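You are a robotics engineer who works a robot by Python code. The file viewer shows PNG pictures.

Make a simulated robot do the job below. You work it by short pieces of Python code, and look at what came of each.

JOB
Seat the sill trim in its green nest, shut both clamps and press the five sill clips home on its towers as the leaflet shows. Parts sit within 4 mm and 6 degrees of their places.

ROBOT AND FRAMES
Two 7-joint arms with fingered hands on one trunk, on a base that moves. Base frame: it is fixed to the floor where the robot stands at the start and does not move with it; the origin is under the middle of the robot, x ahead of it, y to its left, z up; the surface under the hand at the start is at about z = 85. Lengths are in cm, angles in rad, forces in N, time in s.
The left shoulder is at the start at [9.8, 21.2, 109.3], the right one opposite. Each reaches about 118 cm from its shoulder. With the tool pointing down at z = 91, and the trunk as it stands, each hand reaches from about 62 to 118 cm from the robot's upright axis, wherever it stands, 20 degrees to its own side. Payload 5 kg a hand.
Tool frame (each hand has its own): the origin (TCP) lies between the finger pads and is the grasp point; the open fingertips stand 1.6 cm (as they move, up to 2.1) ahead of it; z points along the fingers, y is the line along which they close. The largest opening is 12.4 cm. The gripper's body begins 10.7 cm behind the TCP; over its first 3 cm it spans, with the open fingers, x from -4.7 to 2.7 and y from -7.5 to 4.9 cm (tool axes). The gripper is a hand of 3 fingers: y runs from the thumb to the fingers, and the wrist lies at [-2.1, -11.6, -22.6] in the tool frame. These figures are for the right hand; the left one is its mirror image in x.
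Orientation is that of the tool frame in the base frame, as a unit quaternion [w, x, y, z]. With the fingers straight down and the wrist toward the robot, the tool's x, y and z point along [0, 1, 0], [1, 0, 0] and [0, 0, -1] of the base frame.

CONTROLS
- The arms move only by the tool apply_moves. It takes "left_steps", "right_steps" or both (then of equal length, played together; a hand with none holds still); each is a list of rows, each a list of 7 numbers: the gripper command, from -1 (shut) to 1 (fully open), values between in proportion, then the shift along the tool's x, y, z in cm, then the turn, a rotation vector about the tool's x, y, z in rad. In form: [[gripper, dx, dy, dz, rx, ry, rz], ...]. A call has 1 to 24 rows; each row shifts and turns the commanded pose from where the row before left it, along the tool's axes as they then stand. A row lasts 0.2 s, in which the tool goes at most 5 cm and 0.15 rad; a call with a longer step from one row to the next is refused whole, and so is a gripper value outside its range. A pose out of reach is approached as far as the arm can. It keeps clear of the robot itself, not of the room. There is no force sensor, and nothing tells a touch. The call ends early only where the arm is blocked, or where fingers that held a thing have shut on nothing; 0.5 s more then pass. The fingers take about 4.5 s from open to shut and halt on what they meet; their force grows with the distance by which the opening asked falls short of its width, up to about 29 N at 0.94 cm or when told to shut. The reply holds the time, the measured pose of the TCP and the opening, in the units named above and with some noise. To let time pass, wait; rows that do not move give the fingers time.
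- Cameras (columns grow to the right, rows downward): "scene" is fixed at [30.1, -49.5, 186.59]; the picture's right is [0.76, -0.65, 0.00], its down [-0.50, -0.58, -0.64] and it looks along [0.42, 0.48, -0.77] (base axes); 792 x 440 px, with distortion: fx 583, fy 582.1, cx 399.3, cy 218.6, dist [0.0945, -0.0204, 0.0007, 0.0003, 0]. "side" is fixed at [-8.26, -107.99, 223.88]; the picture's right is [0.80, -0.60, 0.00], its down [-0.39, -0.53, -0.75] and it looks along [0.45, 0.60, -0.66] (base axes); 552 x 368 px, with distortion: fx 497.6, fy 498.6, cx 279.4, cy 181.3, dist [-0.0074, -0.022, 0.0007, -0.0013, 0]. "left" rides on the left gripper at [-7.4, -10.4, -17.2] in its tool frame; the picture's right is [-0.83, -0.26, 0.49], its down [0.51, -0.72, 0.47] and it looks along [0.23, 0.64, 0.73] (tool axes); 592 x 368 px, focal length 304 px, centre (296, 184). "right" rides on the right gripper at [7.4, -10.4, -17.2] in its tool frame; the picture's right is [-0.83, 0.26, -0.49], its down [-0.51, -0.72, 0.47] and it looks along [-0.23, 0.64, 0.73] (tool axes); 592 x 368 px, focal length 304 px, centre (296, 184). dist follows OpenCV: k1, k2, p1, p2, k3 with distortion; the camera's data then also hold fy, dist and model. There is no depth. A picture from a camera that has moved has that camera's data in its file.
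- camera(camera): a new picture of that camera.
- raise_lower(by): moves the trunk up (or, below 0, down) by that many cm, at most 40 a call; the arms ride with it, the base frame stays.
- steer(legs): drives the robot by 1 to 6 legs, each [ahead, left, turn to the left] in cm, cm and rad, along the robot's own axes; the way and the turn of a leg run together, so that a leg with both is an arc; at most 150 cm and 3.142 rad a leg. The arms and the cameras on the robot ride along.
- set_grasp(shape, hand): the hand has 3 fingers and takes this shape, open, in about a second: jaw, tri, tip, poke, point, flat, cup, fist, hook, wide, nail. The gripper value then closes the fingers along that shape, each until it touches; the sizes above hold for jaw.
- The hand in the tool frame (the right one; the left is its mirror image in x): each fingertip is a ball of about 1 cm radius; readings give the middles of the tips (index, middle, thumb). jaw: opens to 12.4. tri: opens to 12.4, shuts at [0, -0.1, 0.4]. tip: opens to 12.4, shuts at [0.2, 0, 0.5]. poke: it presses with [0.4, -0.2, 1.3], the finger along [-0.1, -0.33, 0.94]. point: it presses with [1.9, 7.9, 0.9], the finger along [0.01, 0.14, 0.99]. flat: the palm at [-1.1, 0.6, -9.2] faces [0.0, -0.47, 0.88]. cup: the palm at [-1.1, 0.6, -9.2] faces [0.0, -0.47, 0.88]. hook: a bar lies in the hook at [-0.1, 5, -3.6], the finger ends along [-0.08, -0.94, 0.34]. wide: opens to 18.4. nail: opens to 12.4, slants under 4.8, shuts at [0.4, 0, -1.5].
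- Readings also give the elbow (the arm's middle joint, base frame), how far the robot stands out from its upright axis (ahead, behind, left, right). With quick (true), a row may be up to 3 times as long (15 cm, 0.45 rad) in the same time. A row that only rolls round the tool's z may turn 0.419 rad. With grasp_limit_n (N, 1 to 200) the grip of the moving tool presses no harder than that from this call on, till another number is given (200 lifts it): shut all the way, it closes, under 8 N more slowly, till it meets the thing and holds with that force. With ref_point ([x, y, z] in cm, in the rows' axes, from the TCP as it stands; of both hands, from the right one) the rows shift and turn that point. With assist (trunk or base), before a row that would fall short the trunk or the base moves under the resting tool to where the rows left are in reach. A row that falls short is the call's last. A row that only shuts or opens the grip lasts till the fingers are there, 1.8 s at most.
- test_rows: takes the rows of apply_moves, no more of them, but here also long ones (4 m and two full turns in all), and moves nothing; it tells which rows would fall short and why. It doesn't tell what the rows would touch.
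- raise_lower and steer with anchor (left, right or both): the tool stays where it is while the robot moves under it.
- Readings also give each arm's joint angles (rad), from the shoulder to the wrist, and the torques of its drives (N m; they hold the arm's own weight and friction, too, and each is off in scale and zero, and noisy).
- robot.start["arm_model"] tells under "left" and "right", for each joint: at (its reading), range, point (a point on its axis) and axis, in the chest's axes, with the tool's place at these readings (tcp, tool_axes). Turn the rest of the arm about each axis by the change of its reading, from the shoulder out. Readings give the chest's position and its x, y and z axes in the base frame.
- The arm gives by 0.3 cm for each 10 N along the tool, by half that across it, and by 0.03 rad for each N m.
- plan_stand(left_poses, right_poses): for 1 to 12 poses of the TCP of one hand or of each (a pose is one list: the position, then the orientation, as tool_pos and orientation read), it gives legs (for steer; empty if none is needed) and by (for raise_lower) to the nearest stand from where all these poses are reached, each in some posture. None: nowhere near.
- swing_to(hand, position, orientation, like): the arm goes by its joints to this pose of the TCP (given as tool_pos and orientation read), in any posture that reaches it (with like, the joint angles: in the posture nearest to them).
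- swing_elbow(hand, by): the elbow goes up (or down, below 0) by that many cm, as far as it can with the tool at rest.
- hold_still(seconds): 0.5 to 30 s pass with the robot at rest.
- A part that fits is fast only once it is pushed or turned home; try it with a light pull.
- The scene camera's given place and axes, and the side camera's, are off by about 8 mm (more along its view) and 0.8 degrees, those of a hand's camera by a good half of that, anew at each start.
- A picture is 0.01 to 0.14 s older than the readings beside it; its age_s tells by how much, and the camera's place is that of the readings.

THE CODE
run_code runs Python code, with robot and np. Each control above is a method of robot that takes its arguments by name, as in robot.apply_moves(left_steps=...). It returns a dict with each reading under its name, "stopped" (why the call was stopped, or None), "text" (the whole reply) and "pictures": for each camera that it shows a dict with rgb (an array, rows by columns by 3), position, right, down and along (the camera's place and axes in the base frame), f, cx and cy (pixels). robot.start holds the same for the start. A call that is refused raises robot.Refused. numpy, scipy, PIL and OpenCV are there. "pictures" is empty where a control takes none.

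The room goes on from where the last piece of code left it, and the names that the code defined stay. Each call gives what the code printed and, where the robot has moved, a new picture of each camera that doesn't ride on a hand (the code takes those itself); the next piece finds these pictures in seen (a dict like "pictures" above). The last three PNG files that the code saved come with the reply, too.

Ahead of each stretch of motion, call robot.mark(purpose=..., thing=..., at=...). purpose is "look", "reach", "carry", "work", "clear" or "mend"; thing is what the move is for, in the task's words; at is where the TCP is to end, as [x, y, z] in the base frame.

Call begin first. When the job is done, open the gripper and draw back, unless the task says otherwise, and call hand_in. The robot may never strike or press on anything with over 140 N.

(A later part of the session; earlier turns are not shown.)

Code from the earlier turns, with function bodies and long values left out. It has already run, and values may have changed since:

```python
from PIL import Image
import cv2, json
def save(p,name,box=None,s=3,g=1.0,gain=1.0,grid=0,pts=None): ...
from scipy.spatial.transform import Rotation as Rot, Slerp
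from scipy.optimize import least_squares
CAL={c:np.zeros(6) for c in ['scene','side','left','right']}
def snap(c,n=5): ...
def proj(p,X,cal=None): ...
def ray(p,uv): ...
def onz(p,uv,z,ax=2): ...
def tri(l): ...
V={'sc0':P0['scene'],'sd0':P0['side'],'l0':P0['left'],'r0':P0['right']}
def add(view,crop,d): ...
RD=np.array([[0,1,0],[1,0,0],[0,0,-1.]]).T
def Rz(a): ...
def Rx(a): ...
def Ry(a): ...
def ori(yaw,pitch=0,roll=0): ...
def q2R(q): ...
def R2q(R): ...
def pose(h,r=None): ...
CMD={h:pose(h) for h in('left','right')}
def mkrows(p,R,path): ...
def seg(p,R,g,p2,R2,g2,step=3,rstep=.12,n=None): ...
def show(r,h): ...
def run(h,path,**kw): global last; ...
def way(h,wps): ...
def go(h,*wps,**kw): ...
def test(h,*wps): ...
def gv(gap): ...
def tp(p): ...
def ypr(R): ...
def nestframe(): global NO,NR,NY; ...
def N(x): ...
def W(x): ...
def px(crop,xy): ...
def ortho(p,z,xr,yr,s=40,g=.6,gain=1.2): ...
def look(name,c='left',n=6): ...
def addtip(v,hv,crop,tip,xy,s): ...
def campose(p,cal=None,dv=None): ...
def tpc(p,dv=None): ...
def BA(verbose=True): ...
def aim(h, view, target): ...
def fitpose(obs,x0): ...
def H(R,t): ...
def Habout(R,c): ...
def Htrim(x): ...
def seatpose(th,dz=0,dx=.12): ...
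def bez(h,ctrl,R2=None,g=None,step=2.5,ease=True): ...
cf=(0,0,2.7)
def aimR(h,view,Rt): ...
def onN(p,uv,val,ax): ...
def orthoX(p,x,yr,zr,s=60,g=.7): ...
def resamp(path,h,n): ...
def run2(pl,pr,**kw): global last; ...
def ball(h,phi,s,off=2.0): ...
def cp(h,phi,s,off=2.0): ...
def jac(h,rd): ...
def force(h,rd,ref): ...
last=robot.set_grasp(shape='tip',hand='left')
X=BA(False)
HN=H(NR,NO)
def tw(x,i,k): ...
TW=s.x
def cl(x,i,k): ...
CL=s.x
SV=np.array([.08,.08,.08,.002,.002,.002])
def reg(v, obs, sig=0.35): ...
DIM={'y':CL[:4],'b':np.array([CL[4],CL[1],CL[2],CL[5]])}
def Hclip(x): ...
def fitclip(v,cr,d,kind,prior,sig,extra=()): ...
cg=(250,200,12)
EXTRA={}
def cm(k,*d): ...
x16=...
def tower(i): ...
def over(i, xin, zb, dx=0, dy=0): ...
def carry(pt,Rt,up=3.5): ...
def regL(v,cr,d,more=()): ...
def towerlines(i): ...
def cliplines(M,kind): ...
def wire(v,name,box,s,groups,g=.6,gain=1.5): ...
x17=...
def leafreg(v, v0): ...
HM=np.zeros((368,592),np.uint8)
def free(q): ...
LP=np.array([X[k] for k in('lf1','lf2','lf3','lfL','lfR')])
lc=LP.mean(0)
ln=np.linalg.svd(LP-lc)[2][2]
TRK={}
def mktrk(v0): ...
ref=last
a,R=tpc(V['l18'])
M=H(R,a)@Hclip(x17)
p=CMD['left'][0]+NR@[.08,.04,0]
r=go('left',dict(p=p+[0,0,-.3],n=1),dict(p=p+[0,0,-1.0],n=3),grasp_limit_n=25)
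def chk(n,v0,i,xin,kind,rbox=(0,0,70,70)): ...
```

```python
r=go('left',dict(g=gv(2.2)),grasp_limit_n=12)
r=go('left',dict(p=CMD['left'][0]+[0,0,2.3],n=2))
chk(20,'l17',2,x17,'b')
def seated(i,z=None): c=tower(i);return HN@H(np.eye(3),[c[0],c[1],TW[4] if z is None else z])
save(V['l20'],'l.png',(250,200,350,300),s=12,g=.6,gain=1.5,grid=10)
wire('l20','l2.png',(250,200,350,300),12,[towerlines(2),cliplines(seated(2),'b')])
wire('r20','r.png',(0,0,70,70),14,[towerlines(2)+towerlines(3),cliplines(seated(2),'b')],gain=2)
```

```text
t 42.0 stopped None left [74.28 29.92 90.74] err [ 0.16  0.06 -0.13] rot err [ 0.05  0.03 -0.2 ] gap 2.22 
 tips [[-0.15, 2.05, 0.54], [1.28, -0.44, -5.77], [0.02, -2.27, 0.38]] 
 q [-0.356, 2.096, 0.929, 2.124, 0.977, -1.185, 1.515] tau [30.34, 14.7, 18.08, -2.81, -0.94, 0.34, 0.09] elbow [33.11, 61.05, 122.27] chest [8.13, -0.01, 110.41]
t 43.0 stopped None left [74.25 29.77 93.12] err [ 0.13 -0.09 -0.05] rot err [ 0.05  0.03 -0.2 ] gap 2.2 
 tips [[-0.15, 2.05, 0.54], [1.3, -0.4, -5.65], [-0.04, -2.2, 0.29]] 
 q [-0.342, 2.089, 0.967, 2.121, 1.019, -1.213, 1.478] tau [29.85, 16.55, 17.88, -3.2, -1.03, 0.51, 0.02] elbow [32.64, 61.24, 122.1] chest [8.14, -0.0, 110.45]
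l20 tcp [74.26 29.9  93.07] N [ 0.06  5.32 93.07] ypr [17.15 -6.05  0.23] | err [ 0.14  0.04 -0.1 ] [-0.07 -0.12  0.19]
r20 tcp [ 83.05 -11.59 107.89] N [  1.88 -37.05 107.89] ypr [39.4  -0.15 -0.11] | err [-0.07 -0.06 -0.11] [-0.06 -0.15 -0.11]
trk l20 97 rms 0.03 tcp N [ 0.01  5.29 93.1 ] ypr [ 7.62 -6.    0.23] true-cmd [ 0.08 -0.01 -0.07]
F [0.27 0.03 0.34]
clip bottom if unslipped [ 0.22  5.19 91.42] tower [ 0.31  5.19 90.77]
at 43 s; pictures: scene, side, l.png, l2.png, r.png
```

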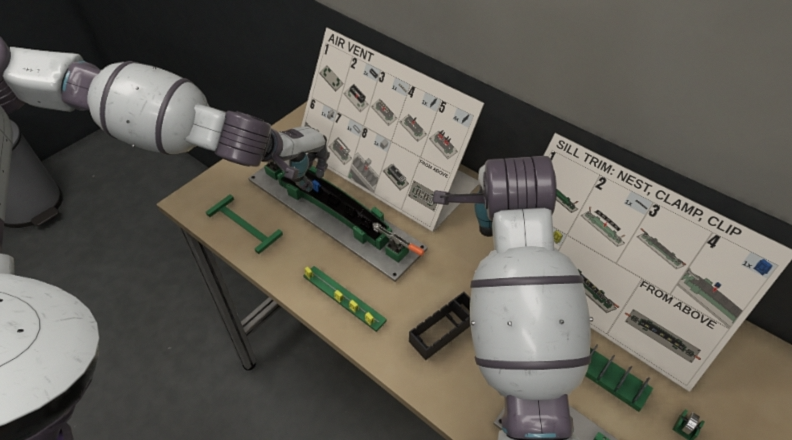

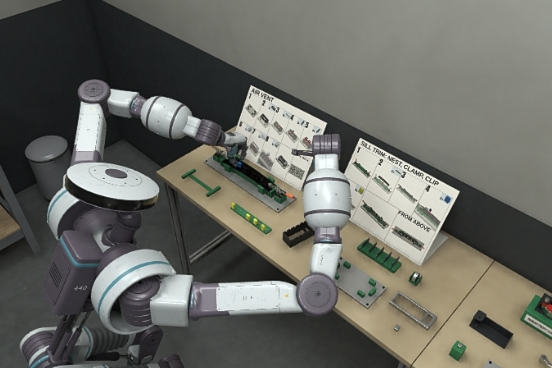

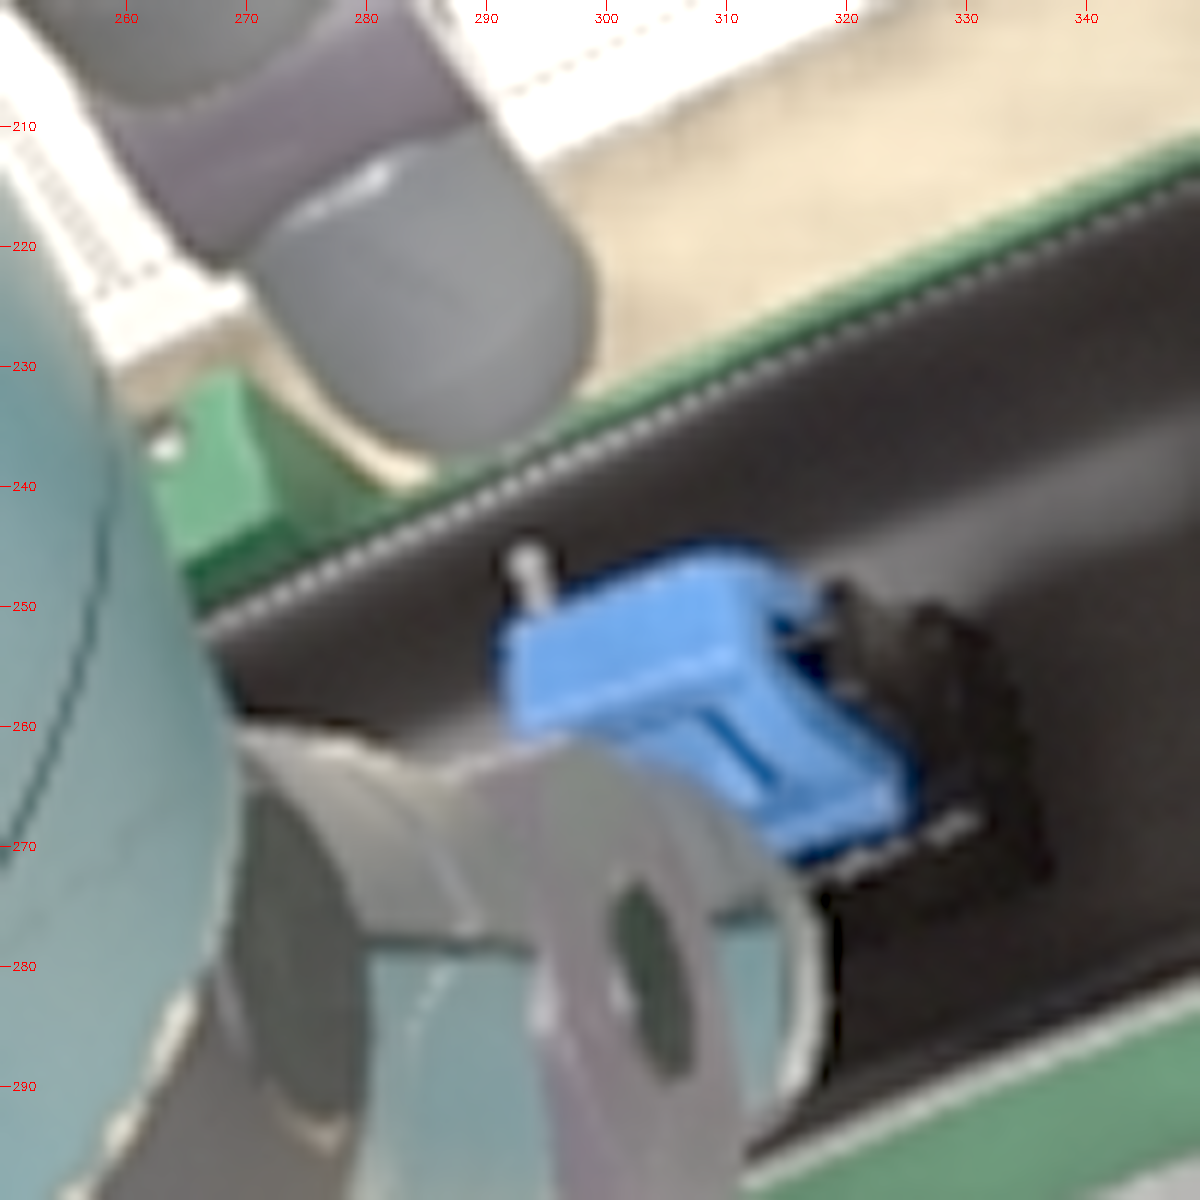

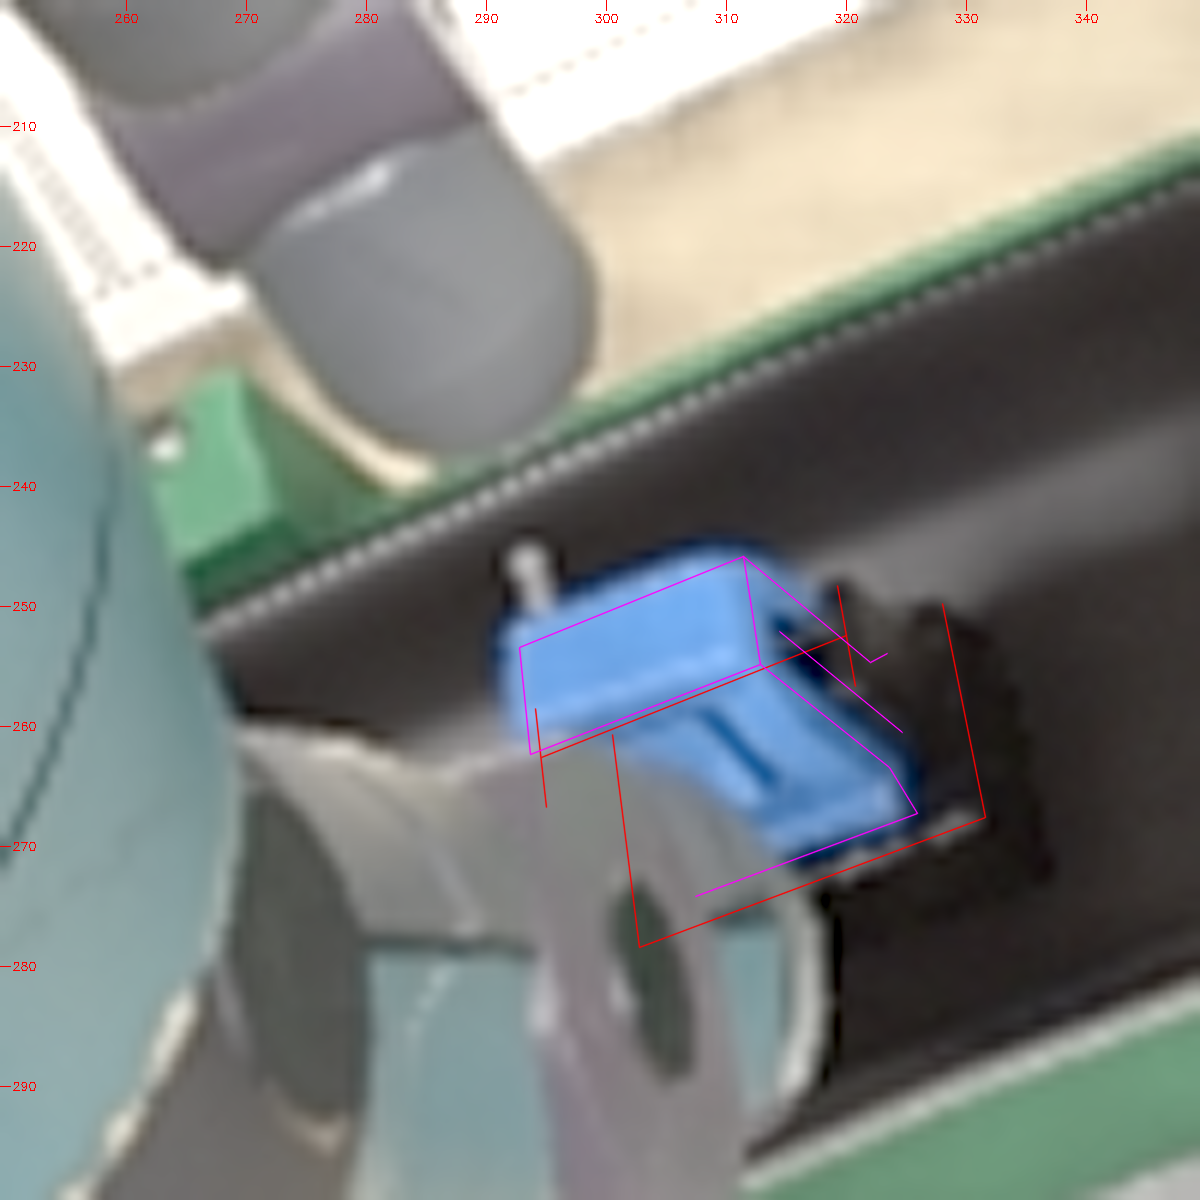

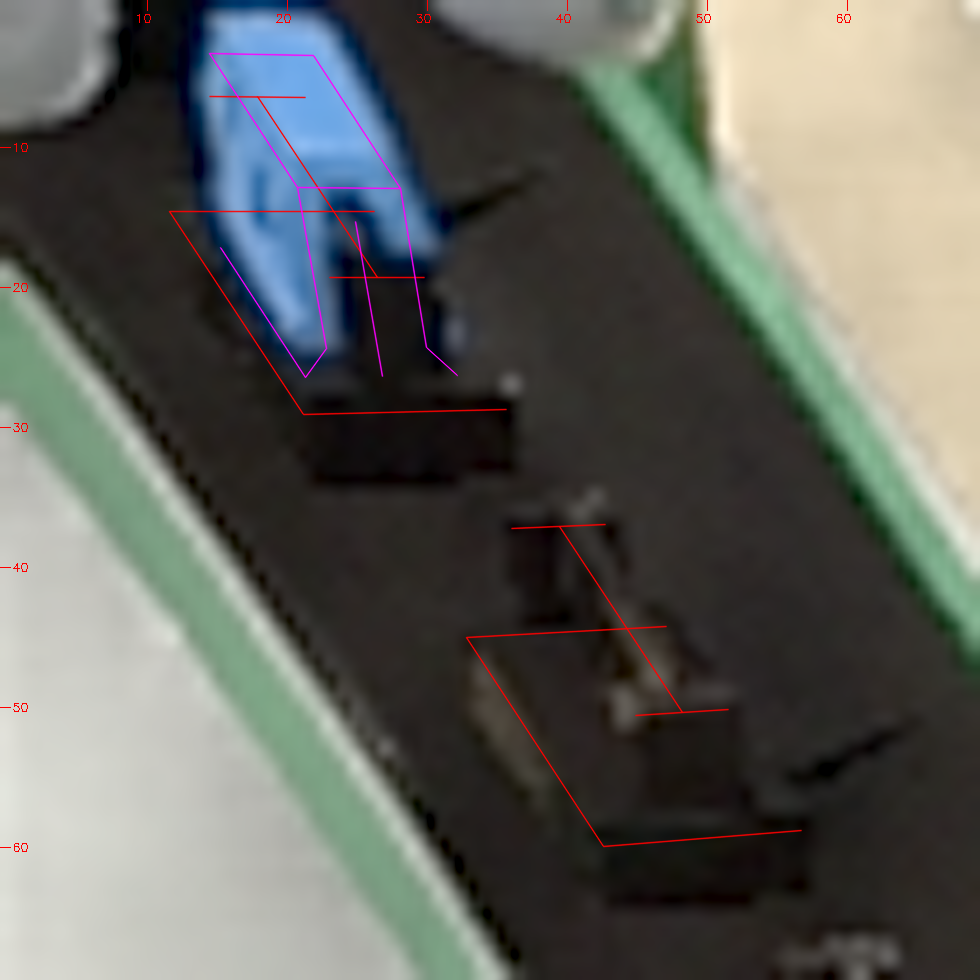

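```python
def lookR(name):
    V[name]=snap('right',6)
    for k in('position','right','down','along','dv','R0'): V[name][k]=V['r17'][k]
    g0=V['r17']['f32'][:,:,1][60:240,130:290].copy();g1=V[name]['f32'][:,:,1][60:240,130:290].copy()
    _,wm=cv2.findTransformECC(g0,g1,np.eye(2,3,dtype=np.float32),cv2.MOTION_TRANSLATION); V[name]['cx']+=wm[0,2]+.4;V[name]['cy']+=wm[1,2]-.2
    print('right shift',wm[:,2])
def chk(n,v0,i,kind,xin=None,rbox=None):
    look(f'l{n}');lookR(f'r{n}');leafreg(f'l{n}',v0);print('F',force('left',last,ref))
    a,R=tpc(V[f'l{n}'])
    if xin is not None: M=H(R,a)@Hclip(xin);print('clip bottom if unslipped',N(M[:3,3]),'tower',tower(i))
    else: M=seated(i); print('index',N(a+R@last['left_fingertips'][0]))
    c=proj(V[f'r{n}'],W(tower(i))).astype(int);x0=max(0,c[0]-28);y0=max(0,c[1]-32)
    wire(f'l{n}','l.png',(262,205,342,285),10,[towerlines(i),cliplines(M,kind)],gain=1.5 if kind=='b' else 1.0)
    wire(f'r{n}','r.png',(x0,y0,x0+57,y0+57),14,[towerlines(i),cliplines(M,kind)],gain=1.6 if kind=='b' else 1.1)
    A=np.array(Image.open('l.png'));B=np.array(Image.open('r.png'));import os;os.remove('l.png');os.remove('r.png')
    Image.fromarray(np.hstack([A[:798],B])).save(f'c{n}.png')
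a,R=tpc(V['l20']);IX=np.array([-.18,2.05,.54]);c=tower(2)
pp=aim('left','l20',W([c[0],c[1],92.5])-R@IX);print(N(pp),N(CMD['left'][0]))
ref=last
r=go('left',dict(p=pp+[0,0,.45],n=2),dict(p=pp+[0,0,-.5],n=3))
chk(21,'l17',2,'b')
```

```text
[-1.87  5.1  92.89] [-0.08  5.3  93.17]
t 44.2 stopped None left [72.51 29.35 93.02] err [ 0.13 -0.02  0.63] rot err [ 0.05 -0.55 -0.12] gap 2.21 
 tips [[-0.15, 2.05, 0.54], [1.3, -0.4, -5.65], [-0.04, -2.2, 0.29]] 
 q [-0.333, 2.073, 0.958, 2.169, 0.995, -1.232, 1.513] tau [21.77, 15.58, 12.16, -0.62, 0.57, 0.57, -0.12] elbow [32.07, 61.58, 122.42] chest [8.04, -0.01, 110.54]
l21 tcp [72.48 29.37 92.94] N [-1.78  5.09 92.94] ypr [17.32 -6.55  0.04] | err [0.1  0.01 0.55] [ 0.1  -0.62 -0.01]
right shift [0.39 0.11]
trk l21 83 rms 0.07 tcp N [-1.82  5.09 92.93] ypr [ 7.73 -6.53  0.14] true-cmd [ 0.06 -0.01  0.53]
F [ 0.68  1.39 11.68]
index [ 0.28  5.22 92.62]
at 44 s; pictures: scene, side, c21.png
```

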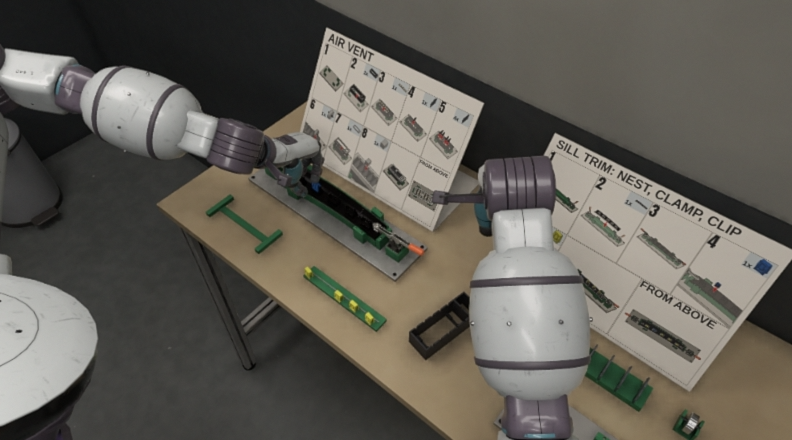

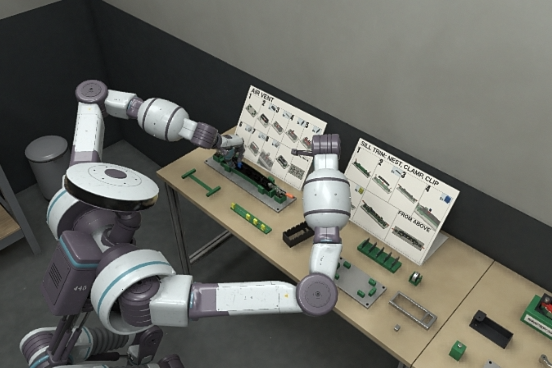

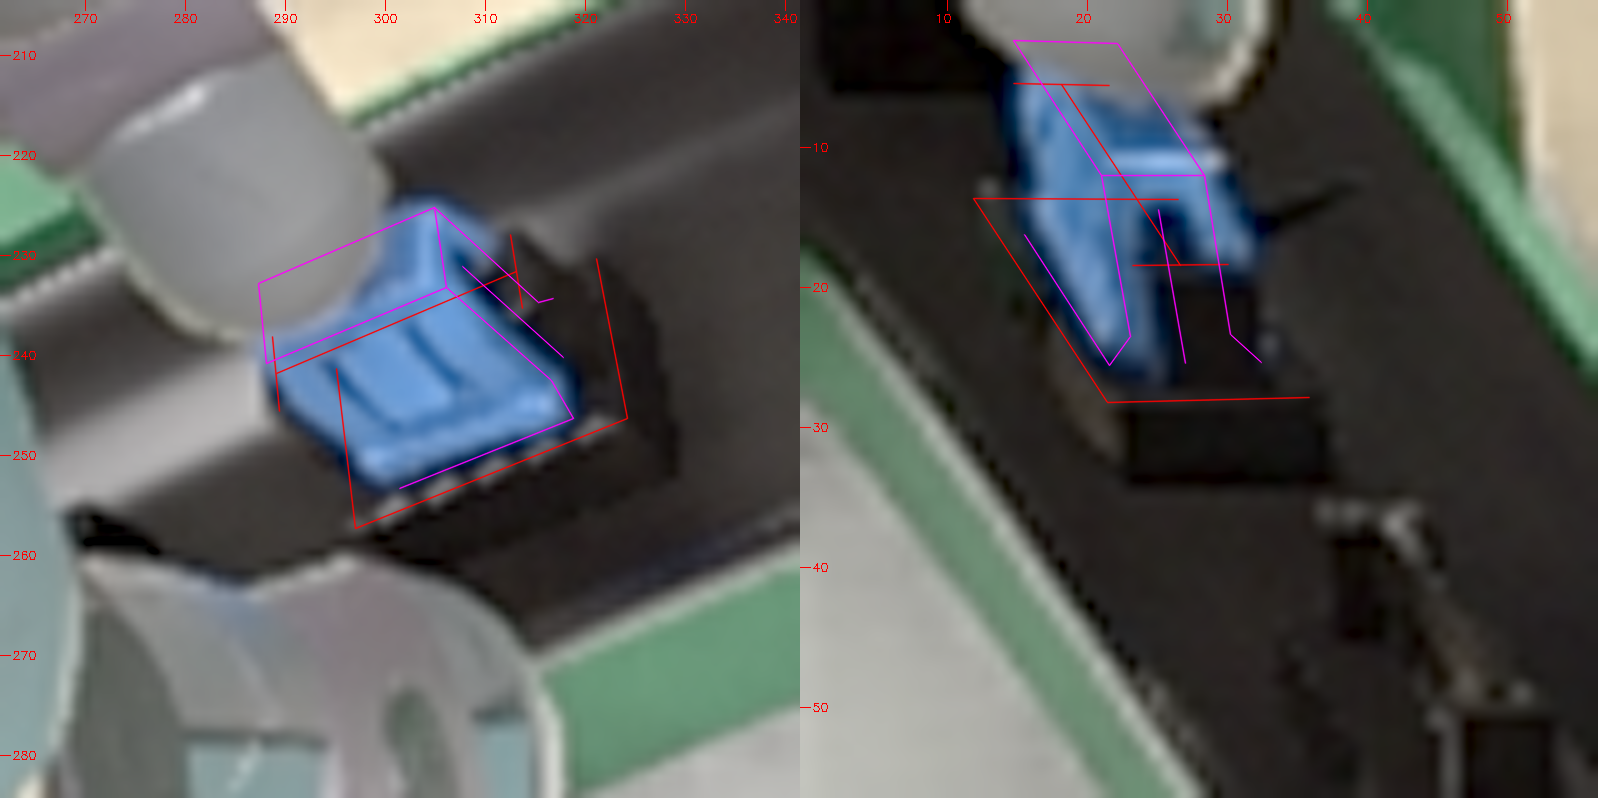

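```python
r=go('left',dict(p=pp+[0,0,-1.05],n=2))
chk(22,'l17',2,'b')
```

```text
t 44.9 stopped None left [72.59 29.38 92.94] err [0.21 0.01 1.1 ] rot err [ 0.23 -1.27  0.13] gap 2.36 
 tips [[-0.24, 1.97, 0.54], [1.3, -0.4, -5.65], [-0.08, -2.09, 0.32]] 
 q [-0.335, 2.072, 0.955, 2.173, 0.977, -1.229, 1.524] tau [16.11, 15.24, 7.49, -0.03, 1.32, 0.32, -0.15] elbow [32.01, 61.67, 122.19] chest [8.0, -0.03, 110.41]
l22 tcp [72.42 29.48 92.91] N [-1.82  5.21 92.91] ypr [17.34 -7.22 -0.04] | err [0.04 0.12 1.06] [ 0.12 -1.29 -0.08]
right shift [0.59 0.09]
trk l22 84 rms 0.07 tcp N [-1.74  5.11 92.85] ypr [ 7.76 -7.22  0.02] true-cmd [0.13 0.01 1.01]
F [-1.24  1.18 20.6 ]
index [ 0.3   5.14 92.56]
at 45 s; pictures: scene, side, c22.png
```

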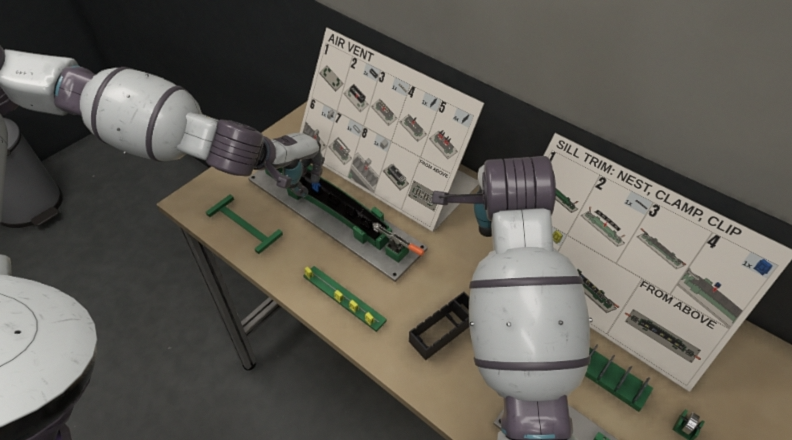

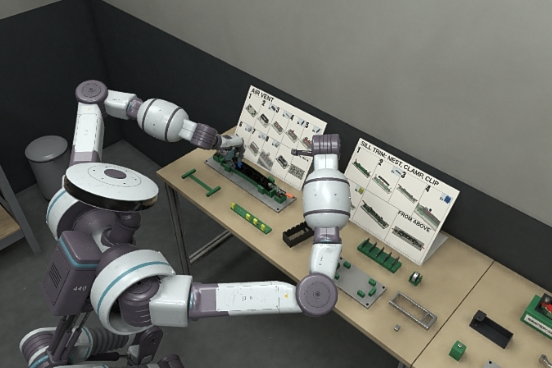

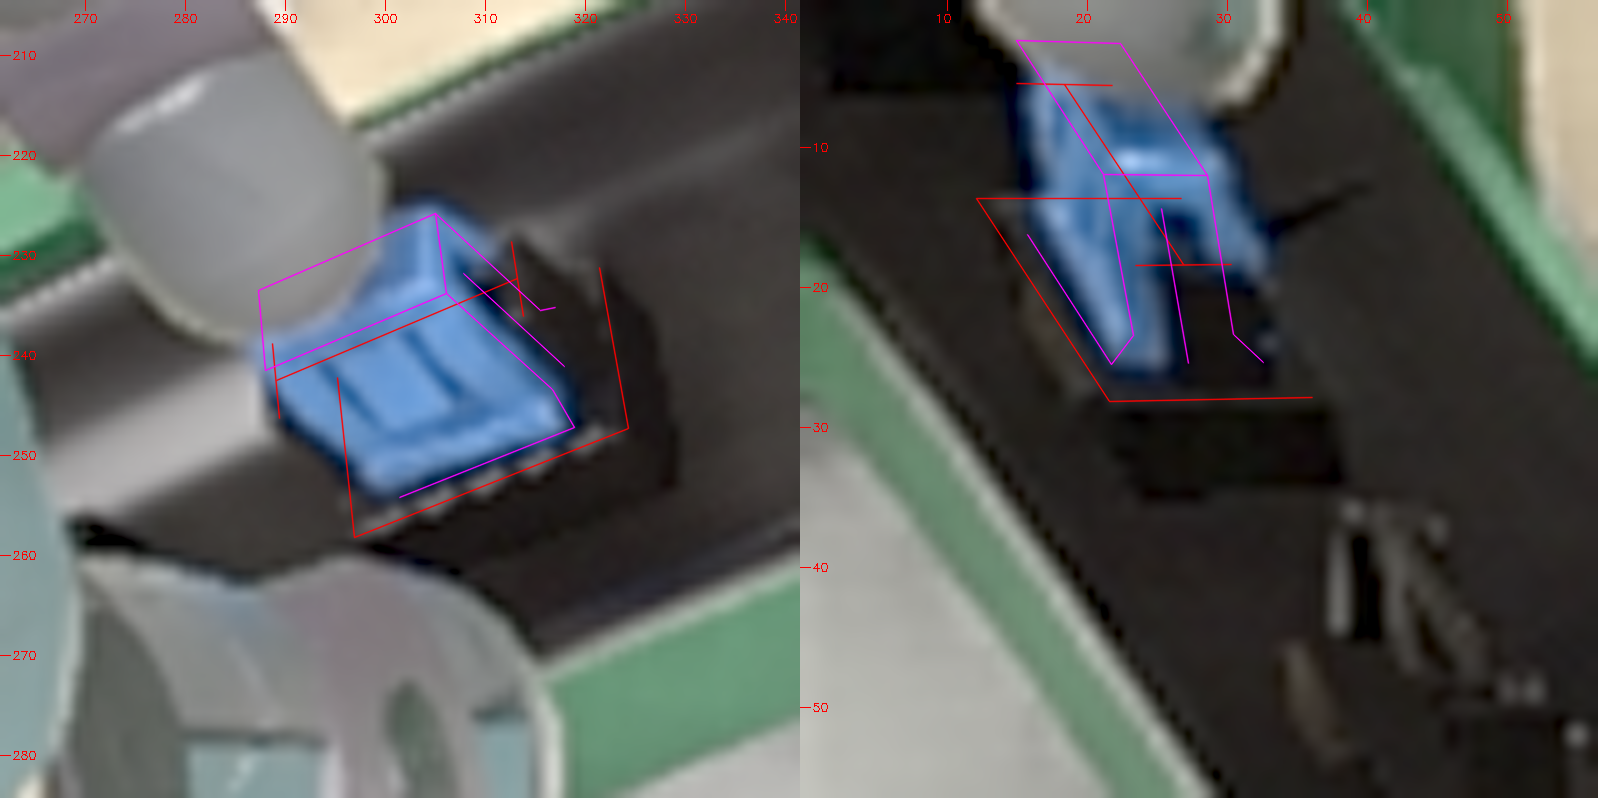

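```python
ph=aim('left','l20',W([0,0,0]))*0+pp+NR@[2.02,.17,0]   # pinch centred on the clip
r=go('left',dict(p=pp+[0,0,.45],n=1),dict(p=ph+[0,0,.3],n=1),dict(p=ph+[0,0,-1.55],n=2),dict(g=-1),grasp_limit_n=5)
ref=last;chk(23,'l17',2,'b')
r=go('left',dict(p=CMD['left'][0]+[0,0,.35],n=2))
chk(24,'l17',2,'b')
```

```text
t 47.6 stopped None left [74.58 29.89 91.44] err [0.24 0.02 0.1 ] rot err [ 0.04  0.02 -0.04] gap 0.84 
 tips [[-0.32, 1.29, 0.55], [1.3, -0.4, -6.14], [0.0, -1.52, 0.3]] 
 q [-0.356, 2.098, 0.939, 2.117, 0.988, -1.189, 1.504] tau [29.94, 15.44, 17.75, -2.78, -0.52, 0.38, -0.02] elbow [32.89, 61.13, 122.18] chest [8.2, 0.04, 110.39]
l23 tcp [74.57 29.89 91.31] N [ 0.37  5.25 91.31] ypr [17.08 -6.08  0.13] | err [ 0.23  0.02 -0.04] [-0.14 -0.16  0.08]
right shift [-0.07 -0.13]
trk l23 83 rms 0.1 tcp N [ 0.32  5.33 91.31] ypr [ 7.65 -6.17  0.24] true-cmd [ 0.18  0.06 -0.03]
F [0. 0. 0.]
index [ 1.7   5.19 90.9 ]
t 48.4 stopped None left [74.51 30.09 91.47] err [ 0.17  0.22 -0.22] rot err [ 0.11  0.12 -0.04] gap 0.77 
 tips [[-0.32, 1.29, 0.55], [1.34, -0.35, -6.82], [0.0, -1.52, 0.3]] 
 q [-0.351, 2.098, 0.939, 2.117, 0.993, -1.19, 1.503] tau [31.29, 15.47, 19.37, -2.47, -0.83, 0.31, 0.03] elbow [32.96, 61.16, 122.41] chest [8.24, 0.06, 110.38]
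l24 tcp [74.48 29.95 91.64] N [ 0.3   5.33 91.64] ypr [17.22 -6.04  0.21] | err [ 0.14  0.09 -0.06] [-0.   -0.11  0.17]
right shift [-0.13 -0.15]
trk l24 83 rms 0.09 tcp N [ 0.25  5.32 91.46] ypr [ 7.65 -6.03  0.29] true-cmd [ 0.11  0.06 -0.24]
F [ 1.16 -0.31 -3.52]
index [ 1.62  5.19 91.04]
at 48 s; pictures: scene, side, c23.png, c24.png
```

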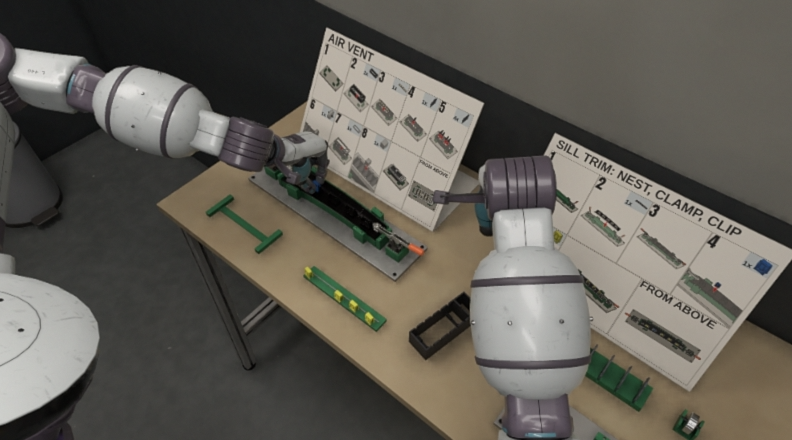

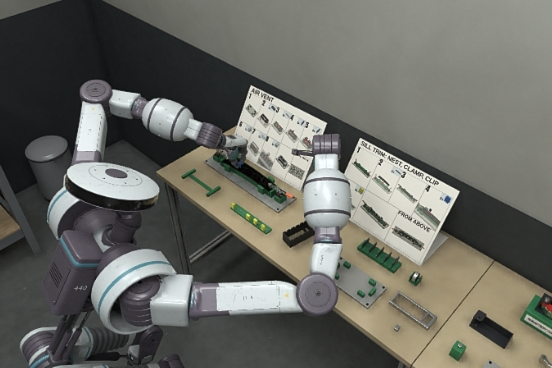

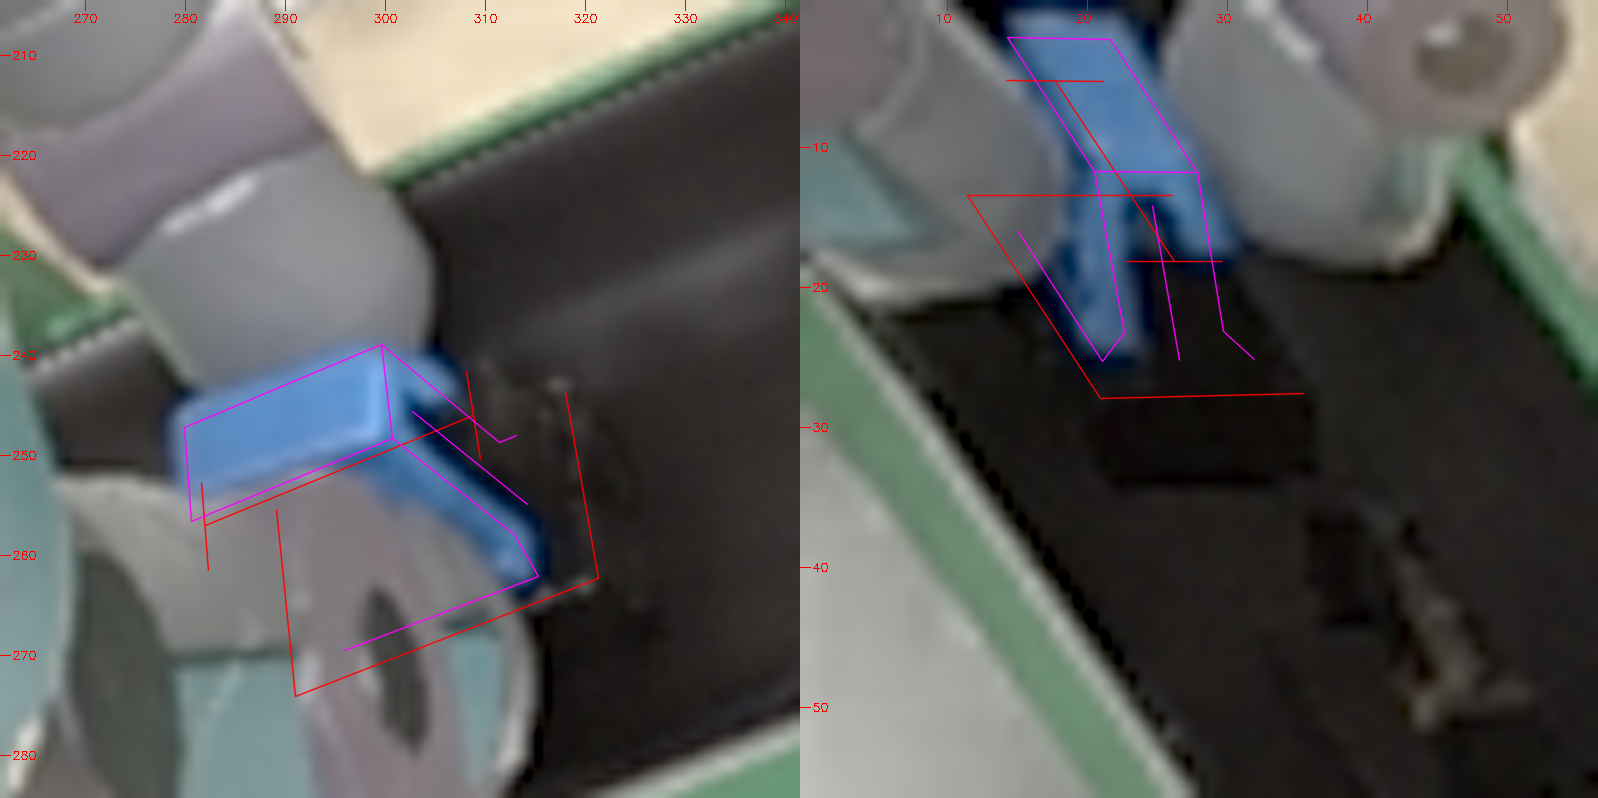

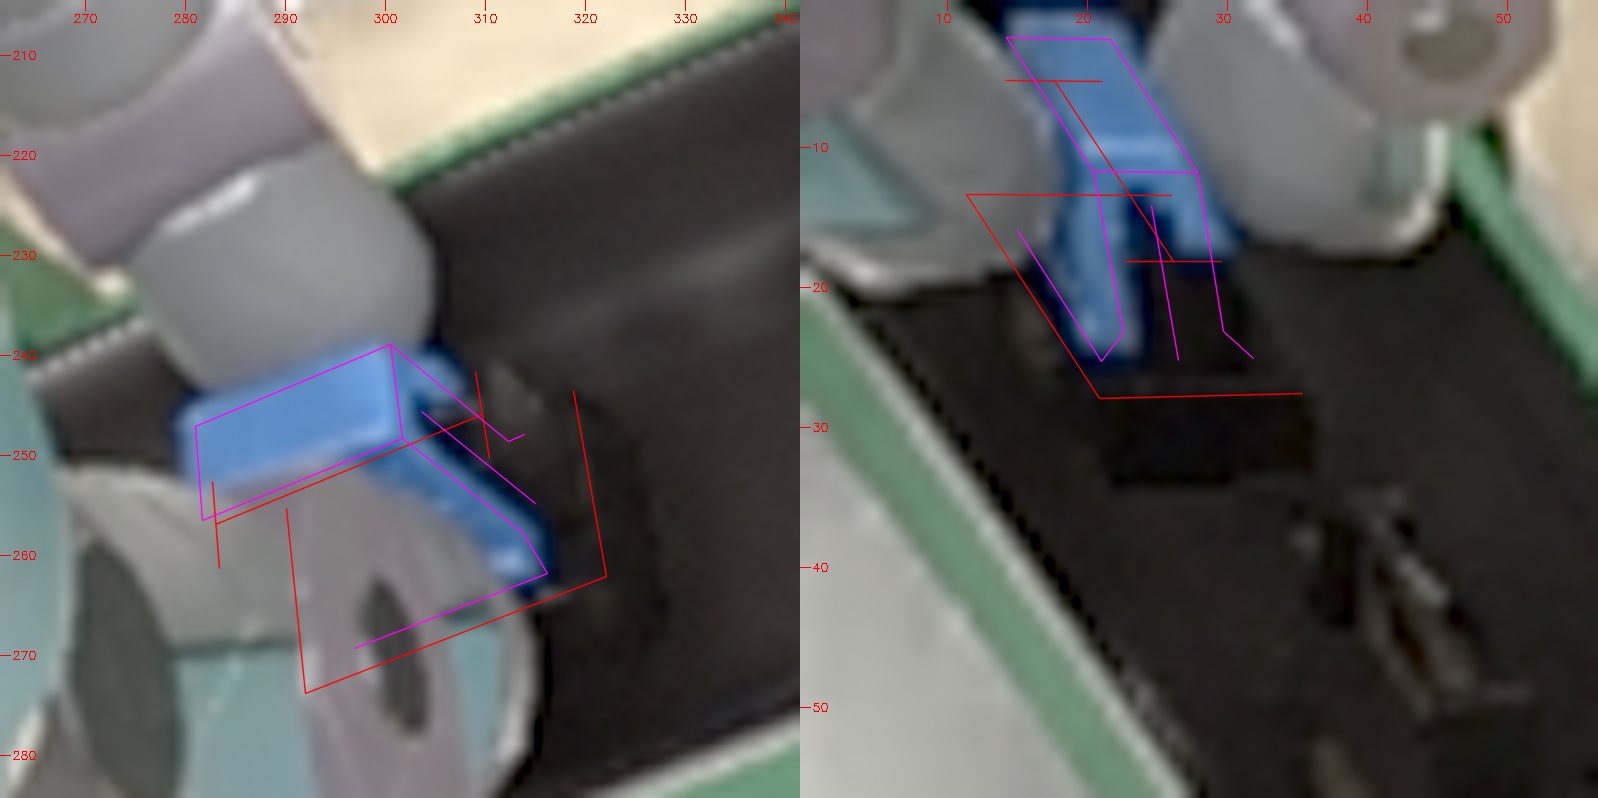

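```python
XN=np.array([.1,-.17,-1.76,-8,6.5,0])
def clipH(i): return HN@H(Rz(CL[5+3*i]),[CL[3+3*i],CL[4+3*i],X['yFR'][2]+.03])
OFFP=-NR@np.array([.1,.03,0]); OFFR=np.eye(3)
def togrip(i):
    M=clipH(i)@np.linalg.inv(Hclip(XN));pt=M[:3,3]+OFFP;Rt=M[:3,:3]
    p,R=CMD['left'];g=gv(2.4)
    robot.mark(purpose='clear',thing='sill clip',at=(p+[0,0,2.2]).tolist())
    run('left',[(p,R,g),(p+[0,0,.9],R,g),(p+[0,0,2.2],R,g)],grasp_limit_n=12)
    robot.mark(purpose='reach',thing='yellow sill clip',at=pt.tolist())
    p,R=CMD['left']
    path=bez('left',[p+[0,0,2]+.15*(pt-p)*[1,1,0],[pt[0],pt[1],96.5],pt+[0,0,2.3]],Rt,step=3)+[(pt+[0,0,1],Rt,g),(pt,Rt,g)]
    t=robot.test_rows(left_steps=mkrows(p,R,path))['text']
    if 'every row' not in t: print(t);return
    return run('left',path)
r=togrip(1)
look('l25')
wire('l25','l.png',(250,200,350,300),12,[[],cliplines(clipH(1),'y')],g=1.2,gain=1)
save(V['l25'],'l2.png',s=2.7,g=0.9,grid=20)
```

```text
t 50.4 stopped None left [74.58 29.9  94.07] err [0.24 0.03 0.18] rot err [ 0.05  0.03 -0.2 ] gap 2.2 
 tips [[-0.14, 2.21, 0.64], [1.33, -0.32, -5.68], [0.1, -2.35, 0.39]] 
 q [-0.314, 2.098, 0.949, 2.114, 1.038, -1.206, 1.471] tau [30.15, 16.5, 18.35, -3.75, -1.14, 0.28, 0.17] elbow [32.5, 61.04, 123.43] chest [8.19, 0.04, 110.39]
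t 52.7 stopped None left [60.68 14.2  87.46] err [ 0.19  0.04 -0.05] rot err [-0.03 -0.01 -0.03] gap 2.2 
 tips [[-0.14, 2.21, 0.64], [1.33, -0.32, -5.68], [0.1, -2.35, 0.39]] 
 q [-0.429, 2.276, 0.986, 2.47, 0.86, -1.342, 1.88] tau [28.9, 9.38, 15.23, -2.21, -1.2, -0.07, 0.1] elbow [39.66, 55.82, 124.01] chest [8.2, 0.04, 110.39]
l25 tcp [60.58 14.24 87.44] N [-16.01  -7.87  87.44] ypr [ 8.07 -6.47 -0.88] | err [ 0.09  0.07 -0.07] [ 0.03 -0.04  0.03]
at 53 s; pictures: scene, side, l.png, l2.png
```

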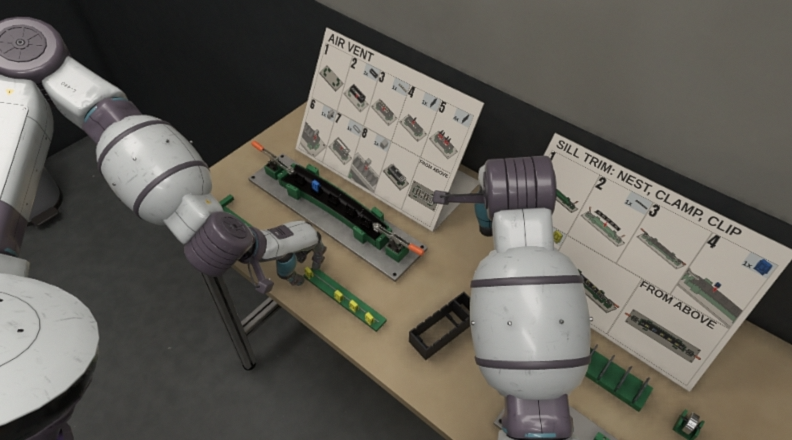

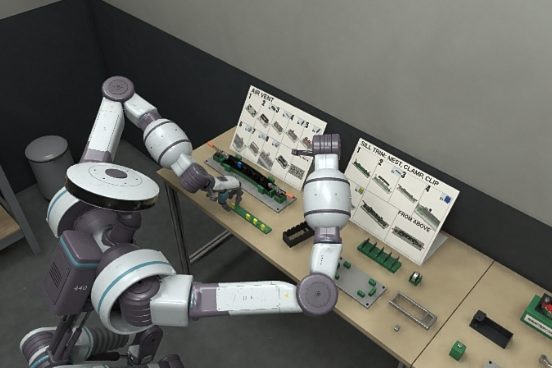

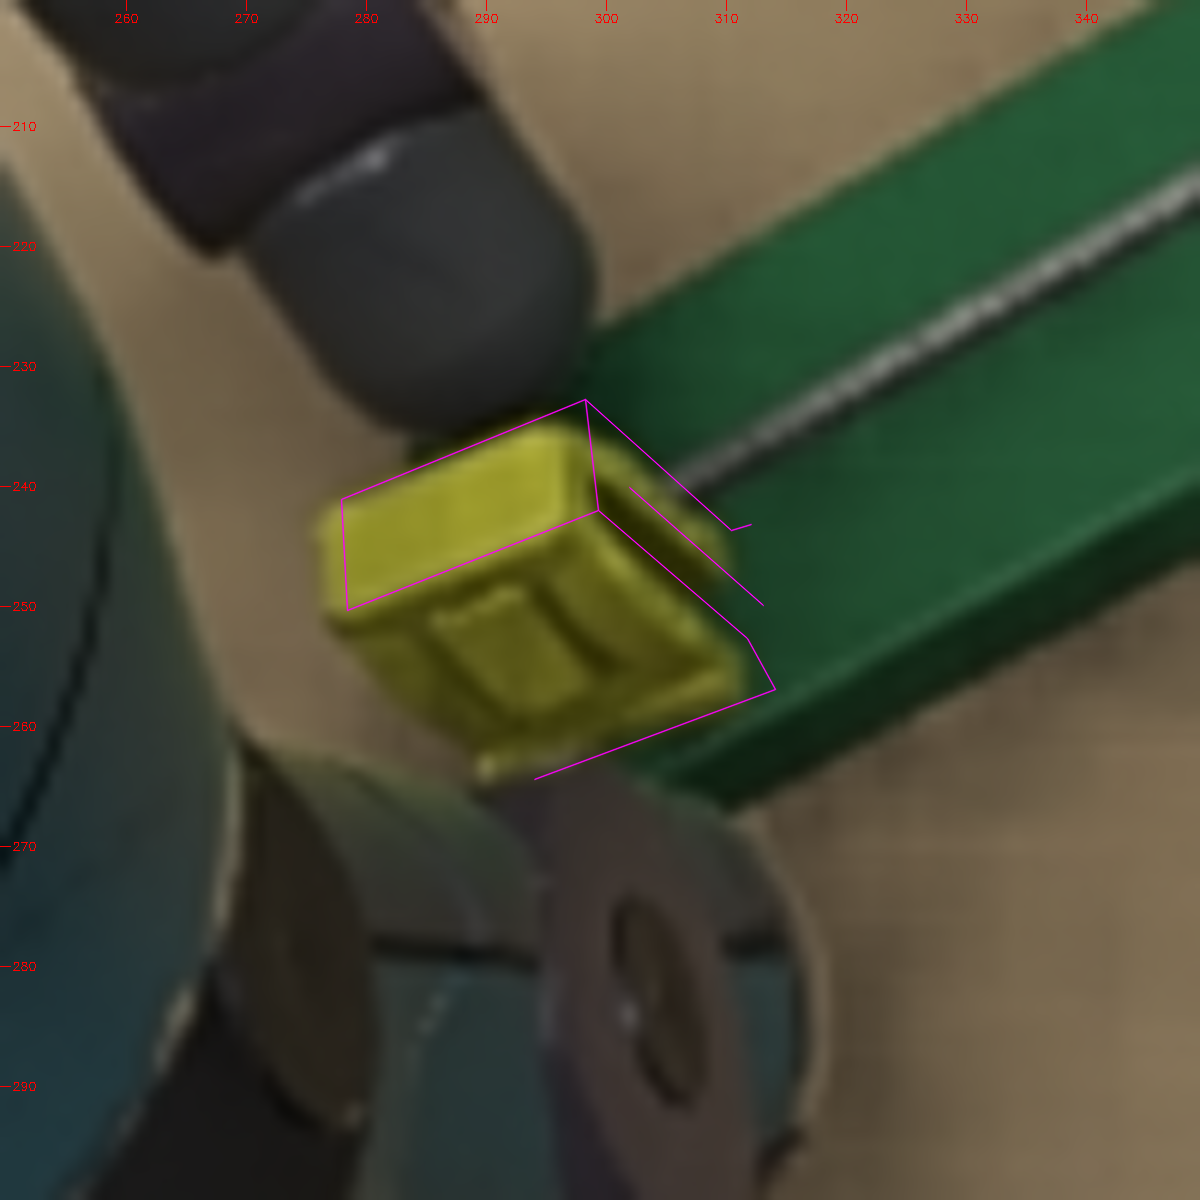

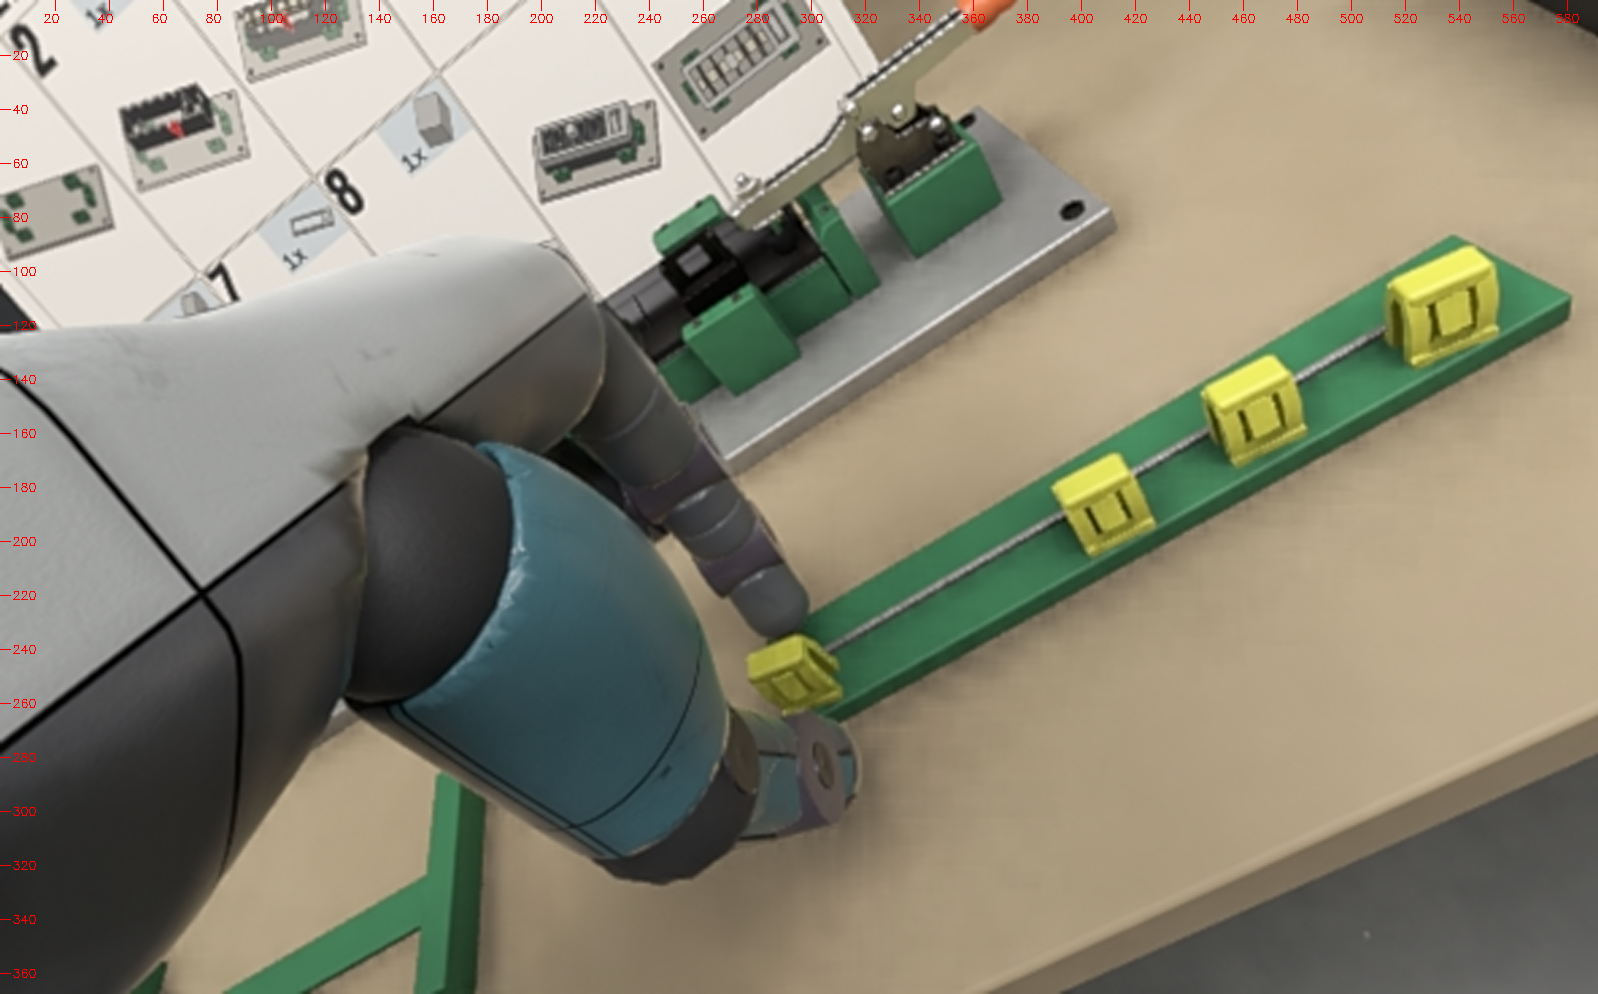

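```python
regL('l25',cf,dict(C=(1072,209),pC=(1114,213),bRn=(1003,201),bRl=(917,259),g2b=(800,355),g2d=(735,397),yFR=(1454,234),yNR=(1572,297)))
def upright(v):  # prior for a clip that stands on the tray
    a,R=tpc(V[v]);return a,R
def standfit(v,i,d,cr=cg):
    f=lambda x:np.concatenate([proj(V[v],W(Rz(x[2])@cm(k,*DIM['y'])+[x[0],x[1],X['yFR'][2]+.03]))-px(cr,xy) for k,xy in d.items()])
    s=least_squares(f,CL[3+3*i:6+3*i]);print('stand',s.x,'was',CL[3+3*i:6+3*i],s.fun.round(1));CL[3+3*i:6+3*i]=s.x
    a,R=tpc(V[v]);M=H(RD,[0,0,0])@np.linalg.inv(H(R,a))@clipH(i);x=np.r_[M[:3,3],Rot.from_matrix(M[:3,:3]).as_euler('ZYX',degrees=True)];print('in hand',x);return x
x25=standfit('l25',1,dict(TFL=(315,515),TFR=(560,415),TNR=(570,528),TNL=(322,622),BNR=(748,697),BNL=(485,788)))
Mi=np.linalg.inv(clipH(1))
for k,xy in dict(BFR=(737,570),BNR=(748,697),ST=(592,478)).items():
    t,d=ray(V['l25'],px(cg,xy));t=(Mi@np.r_[t,1])[:3];d=Mi[:3,:3]@d;EXTRA['y'+k]=t+d*(-DIM['y'][0]-t[1])/d[1]
print(EXTRA)
def closeon(xs):
    d=CMD['left'][1]@RD.T@((xs[:3]-XN[:3])*[1,1,0]);print('shift',d)
    if np.linalg.norm(d)>.12: return go('left',dict(p=CMD['left'][0]+d,g=gv(1.9),n=1),dict(g=-1),grasp_limit_n=12)
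    return go('left',dict(g=-1),grasp_limit_n=12)
r=closeon(x25)
look('l26')
a,R=tpc(V['l26'])
wire('l26','l.png',(250,200,350,300),12,[[],cliplines(H(R,a)@Hclip(XN),'y')],g=1,gain=1.2)
```

```text
reg l25 [ 0.04 -0.03 -0.02] [ 0.03 -0.15 -0.14] res px [ 0.1  0.2 -0.  -2.5 -0.3 -0.4 -0.1 -0.3  0.5  0.4  0.2 -0.2 -0.6  0.2  0.3  0.4] 
  tcp N [-15.97  -7.91  87.43] ypr [-1.57 -6.62 -0.87]
stand [-15.67  -7.96 -10.62] was [-15.72  -8.11  -9.51] [-0.2 -0.4 -0.3 -0.1 -0.3 -0.2 -0.5 -0.1 -0.3  0.6  1.6  0.2]
in hand [ 0.11 -0.01 -1.68 -9.01  6.68 -0.18]
{'bBFR': array([ 0.32, -0.79, -0.1 ]), 'bBNR': array([-0.51, -0.79, -0.06]), 'bST': array([ 0.14, -0.79,  1.59]), 'yBFR': array([ 0.4 , -0.81, -0.12]), 'yBNR': array([-0.48, -0.81, -0.06]), 'yST': array([ 0.13, -0.81,  1.66])}
shift [-0.01  0.16 -0.  ]
t 54.4 stopped None left [60.78 14.25 87.43] err [ 0.29 -0.07 -0.08] rot err [ 0.06 -0.08 -0.03] gap 1.05 
 tips [[-0.32, 1.17, 0.54], [1.29, -0.42, -6.28], [0.04, -1.4, 0.29]] 
 q [-0.429, 2.272, 0.984, 2.471, 0.857, -1.34, 1.878] tau [28.45, 9.74, 14.88, -1.6, -1.2, -0.16, 0.02] elbow [39.67, 55.46, 124.09] chest [8.18, 0.04, 110.39]
l26 tcp [60.5  14.31 87.4 ] N [-16.07  -7.78  87.4 ] ypr [ 8.15 -6.52 -0.92] | err [ 0.02 -0.01 -0.11] [ 0.1  -0.08 -0.01]
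at 54 s; pictures: scene, side, l.png
```

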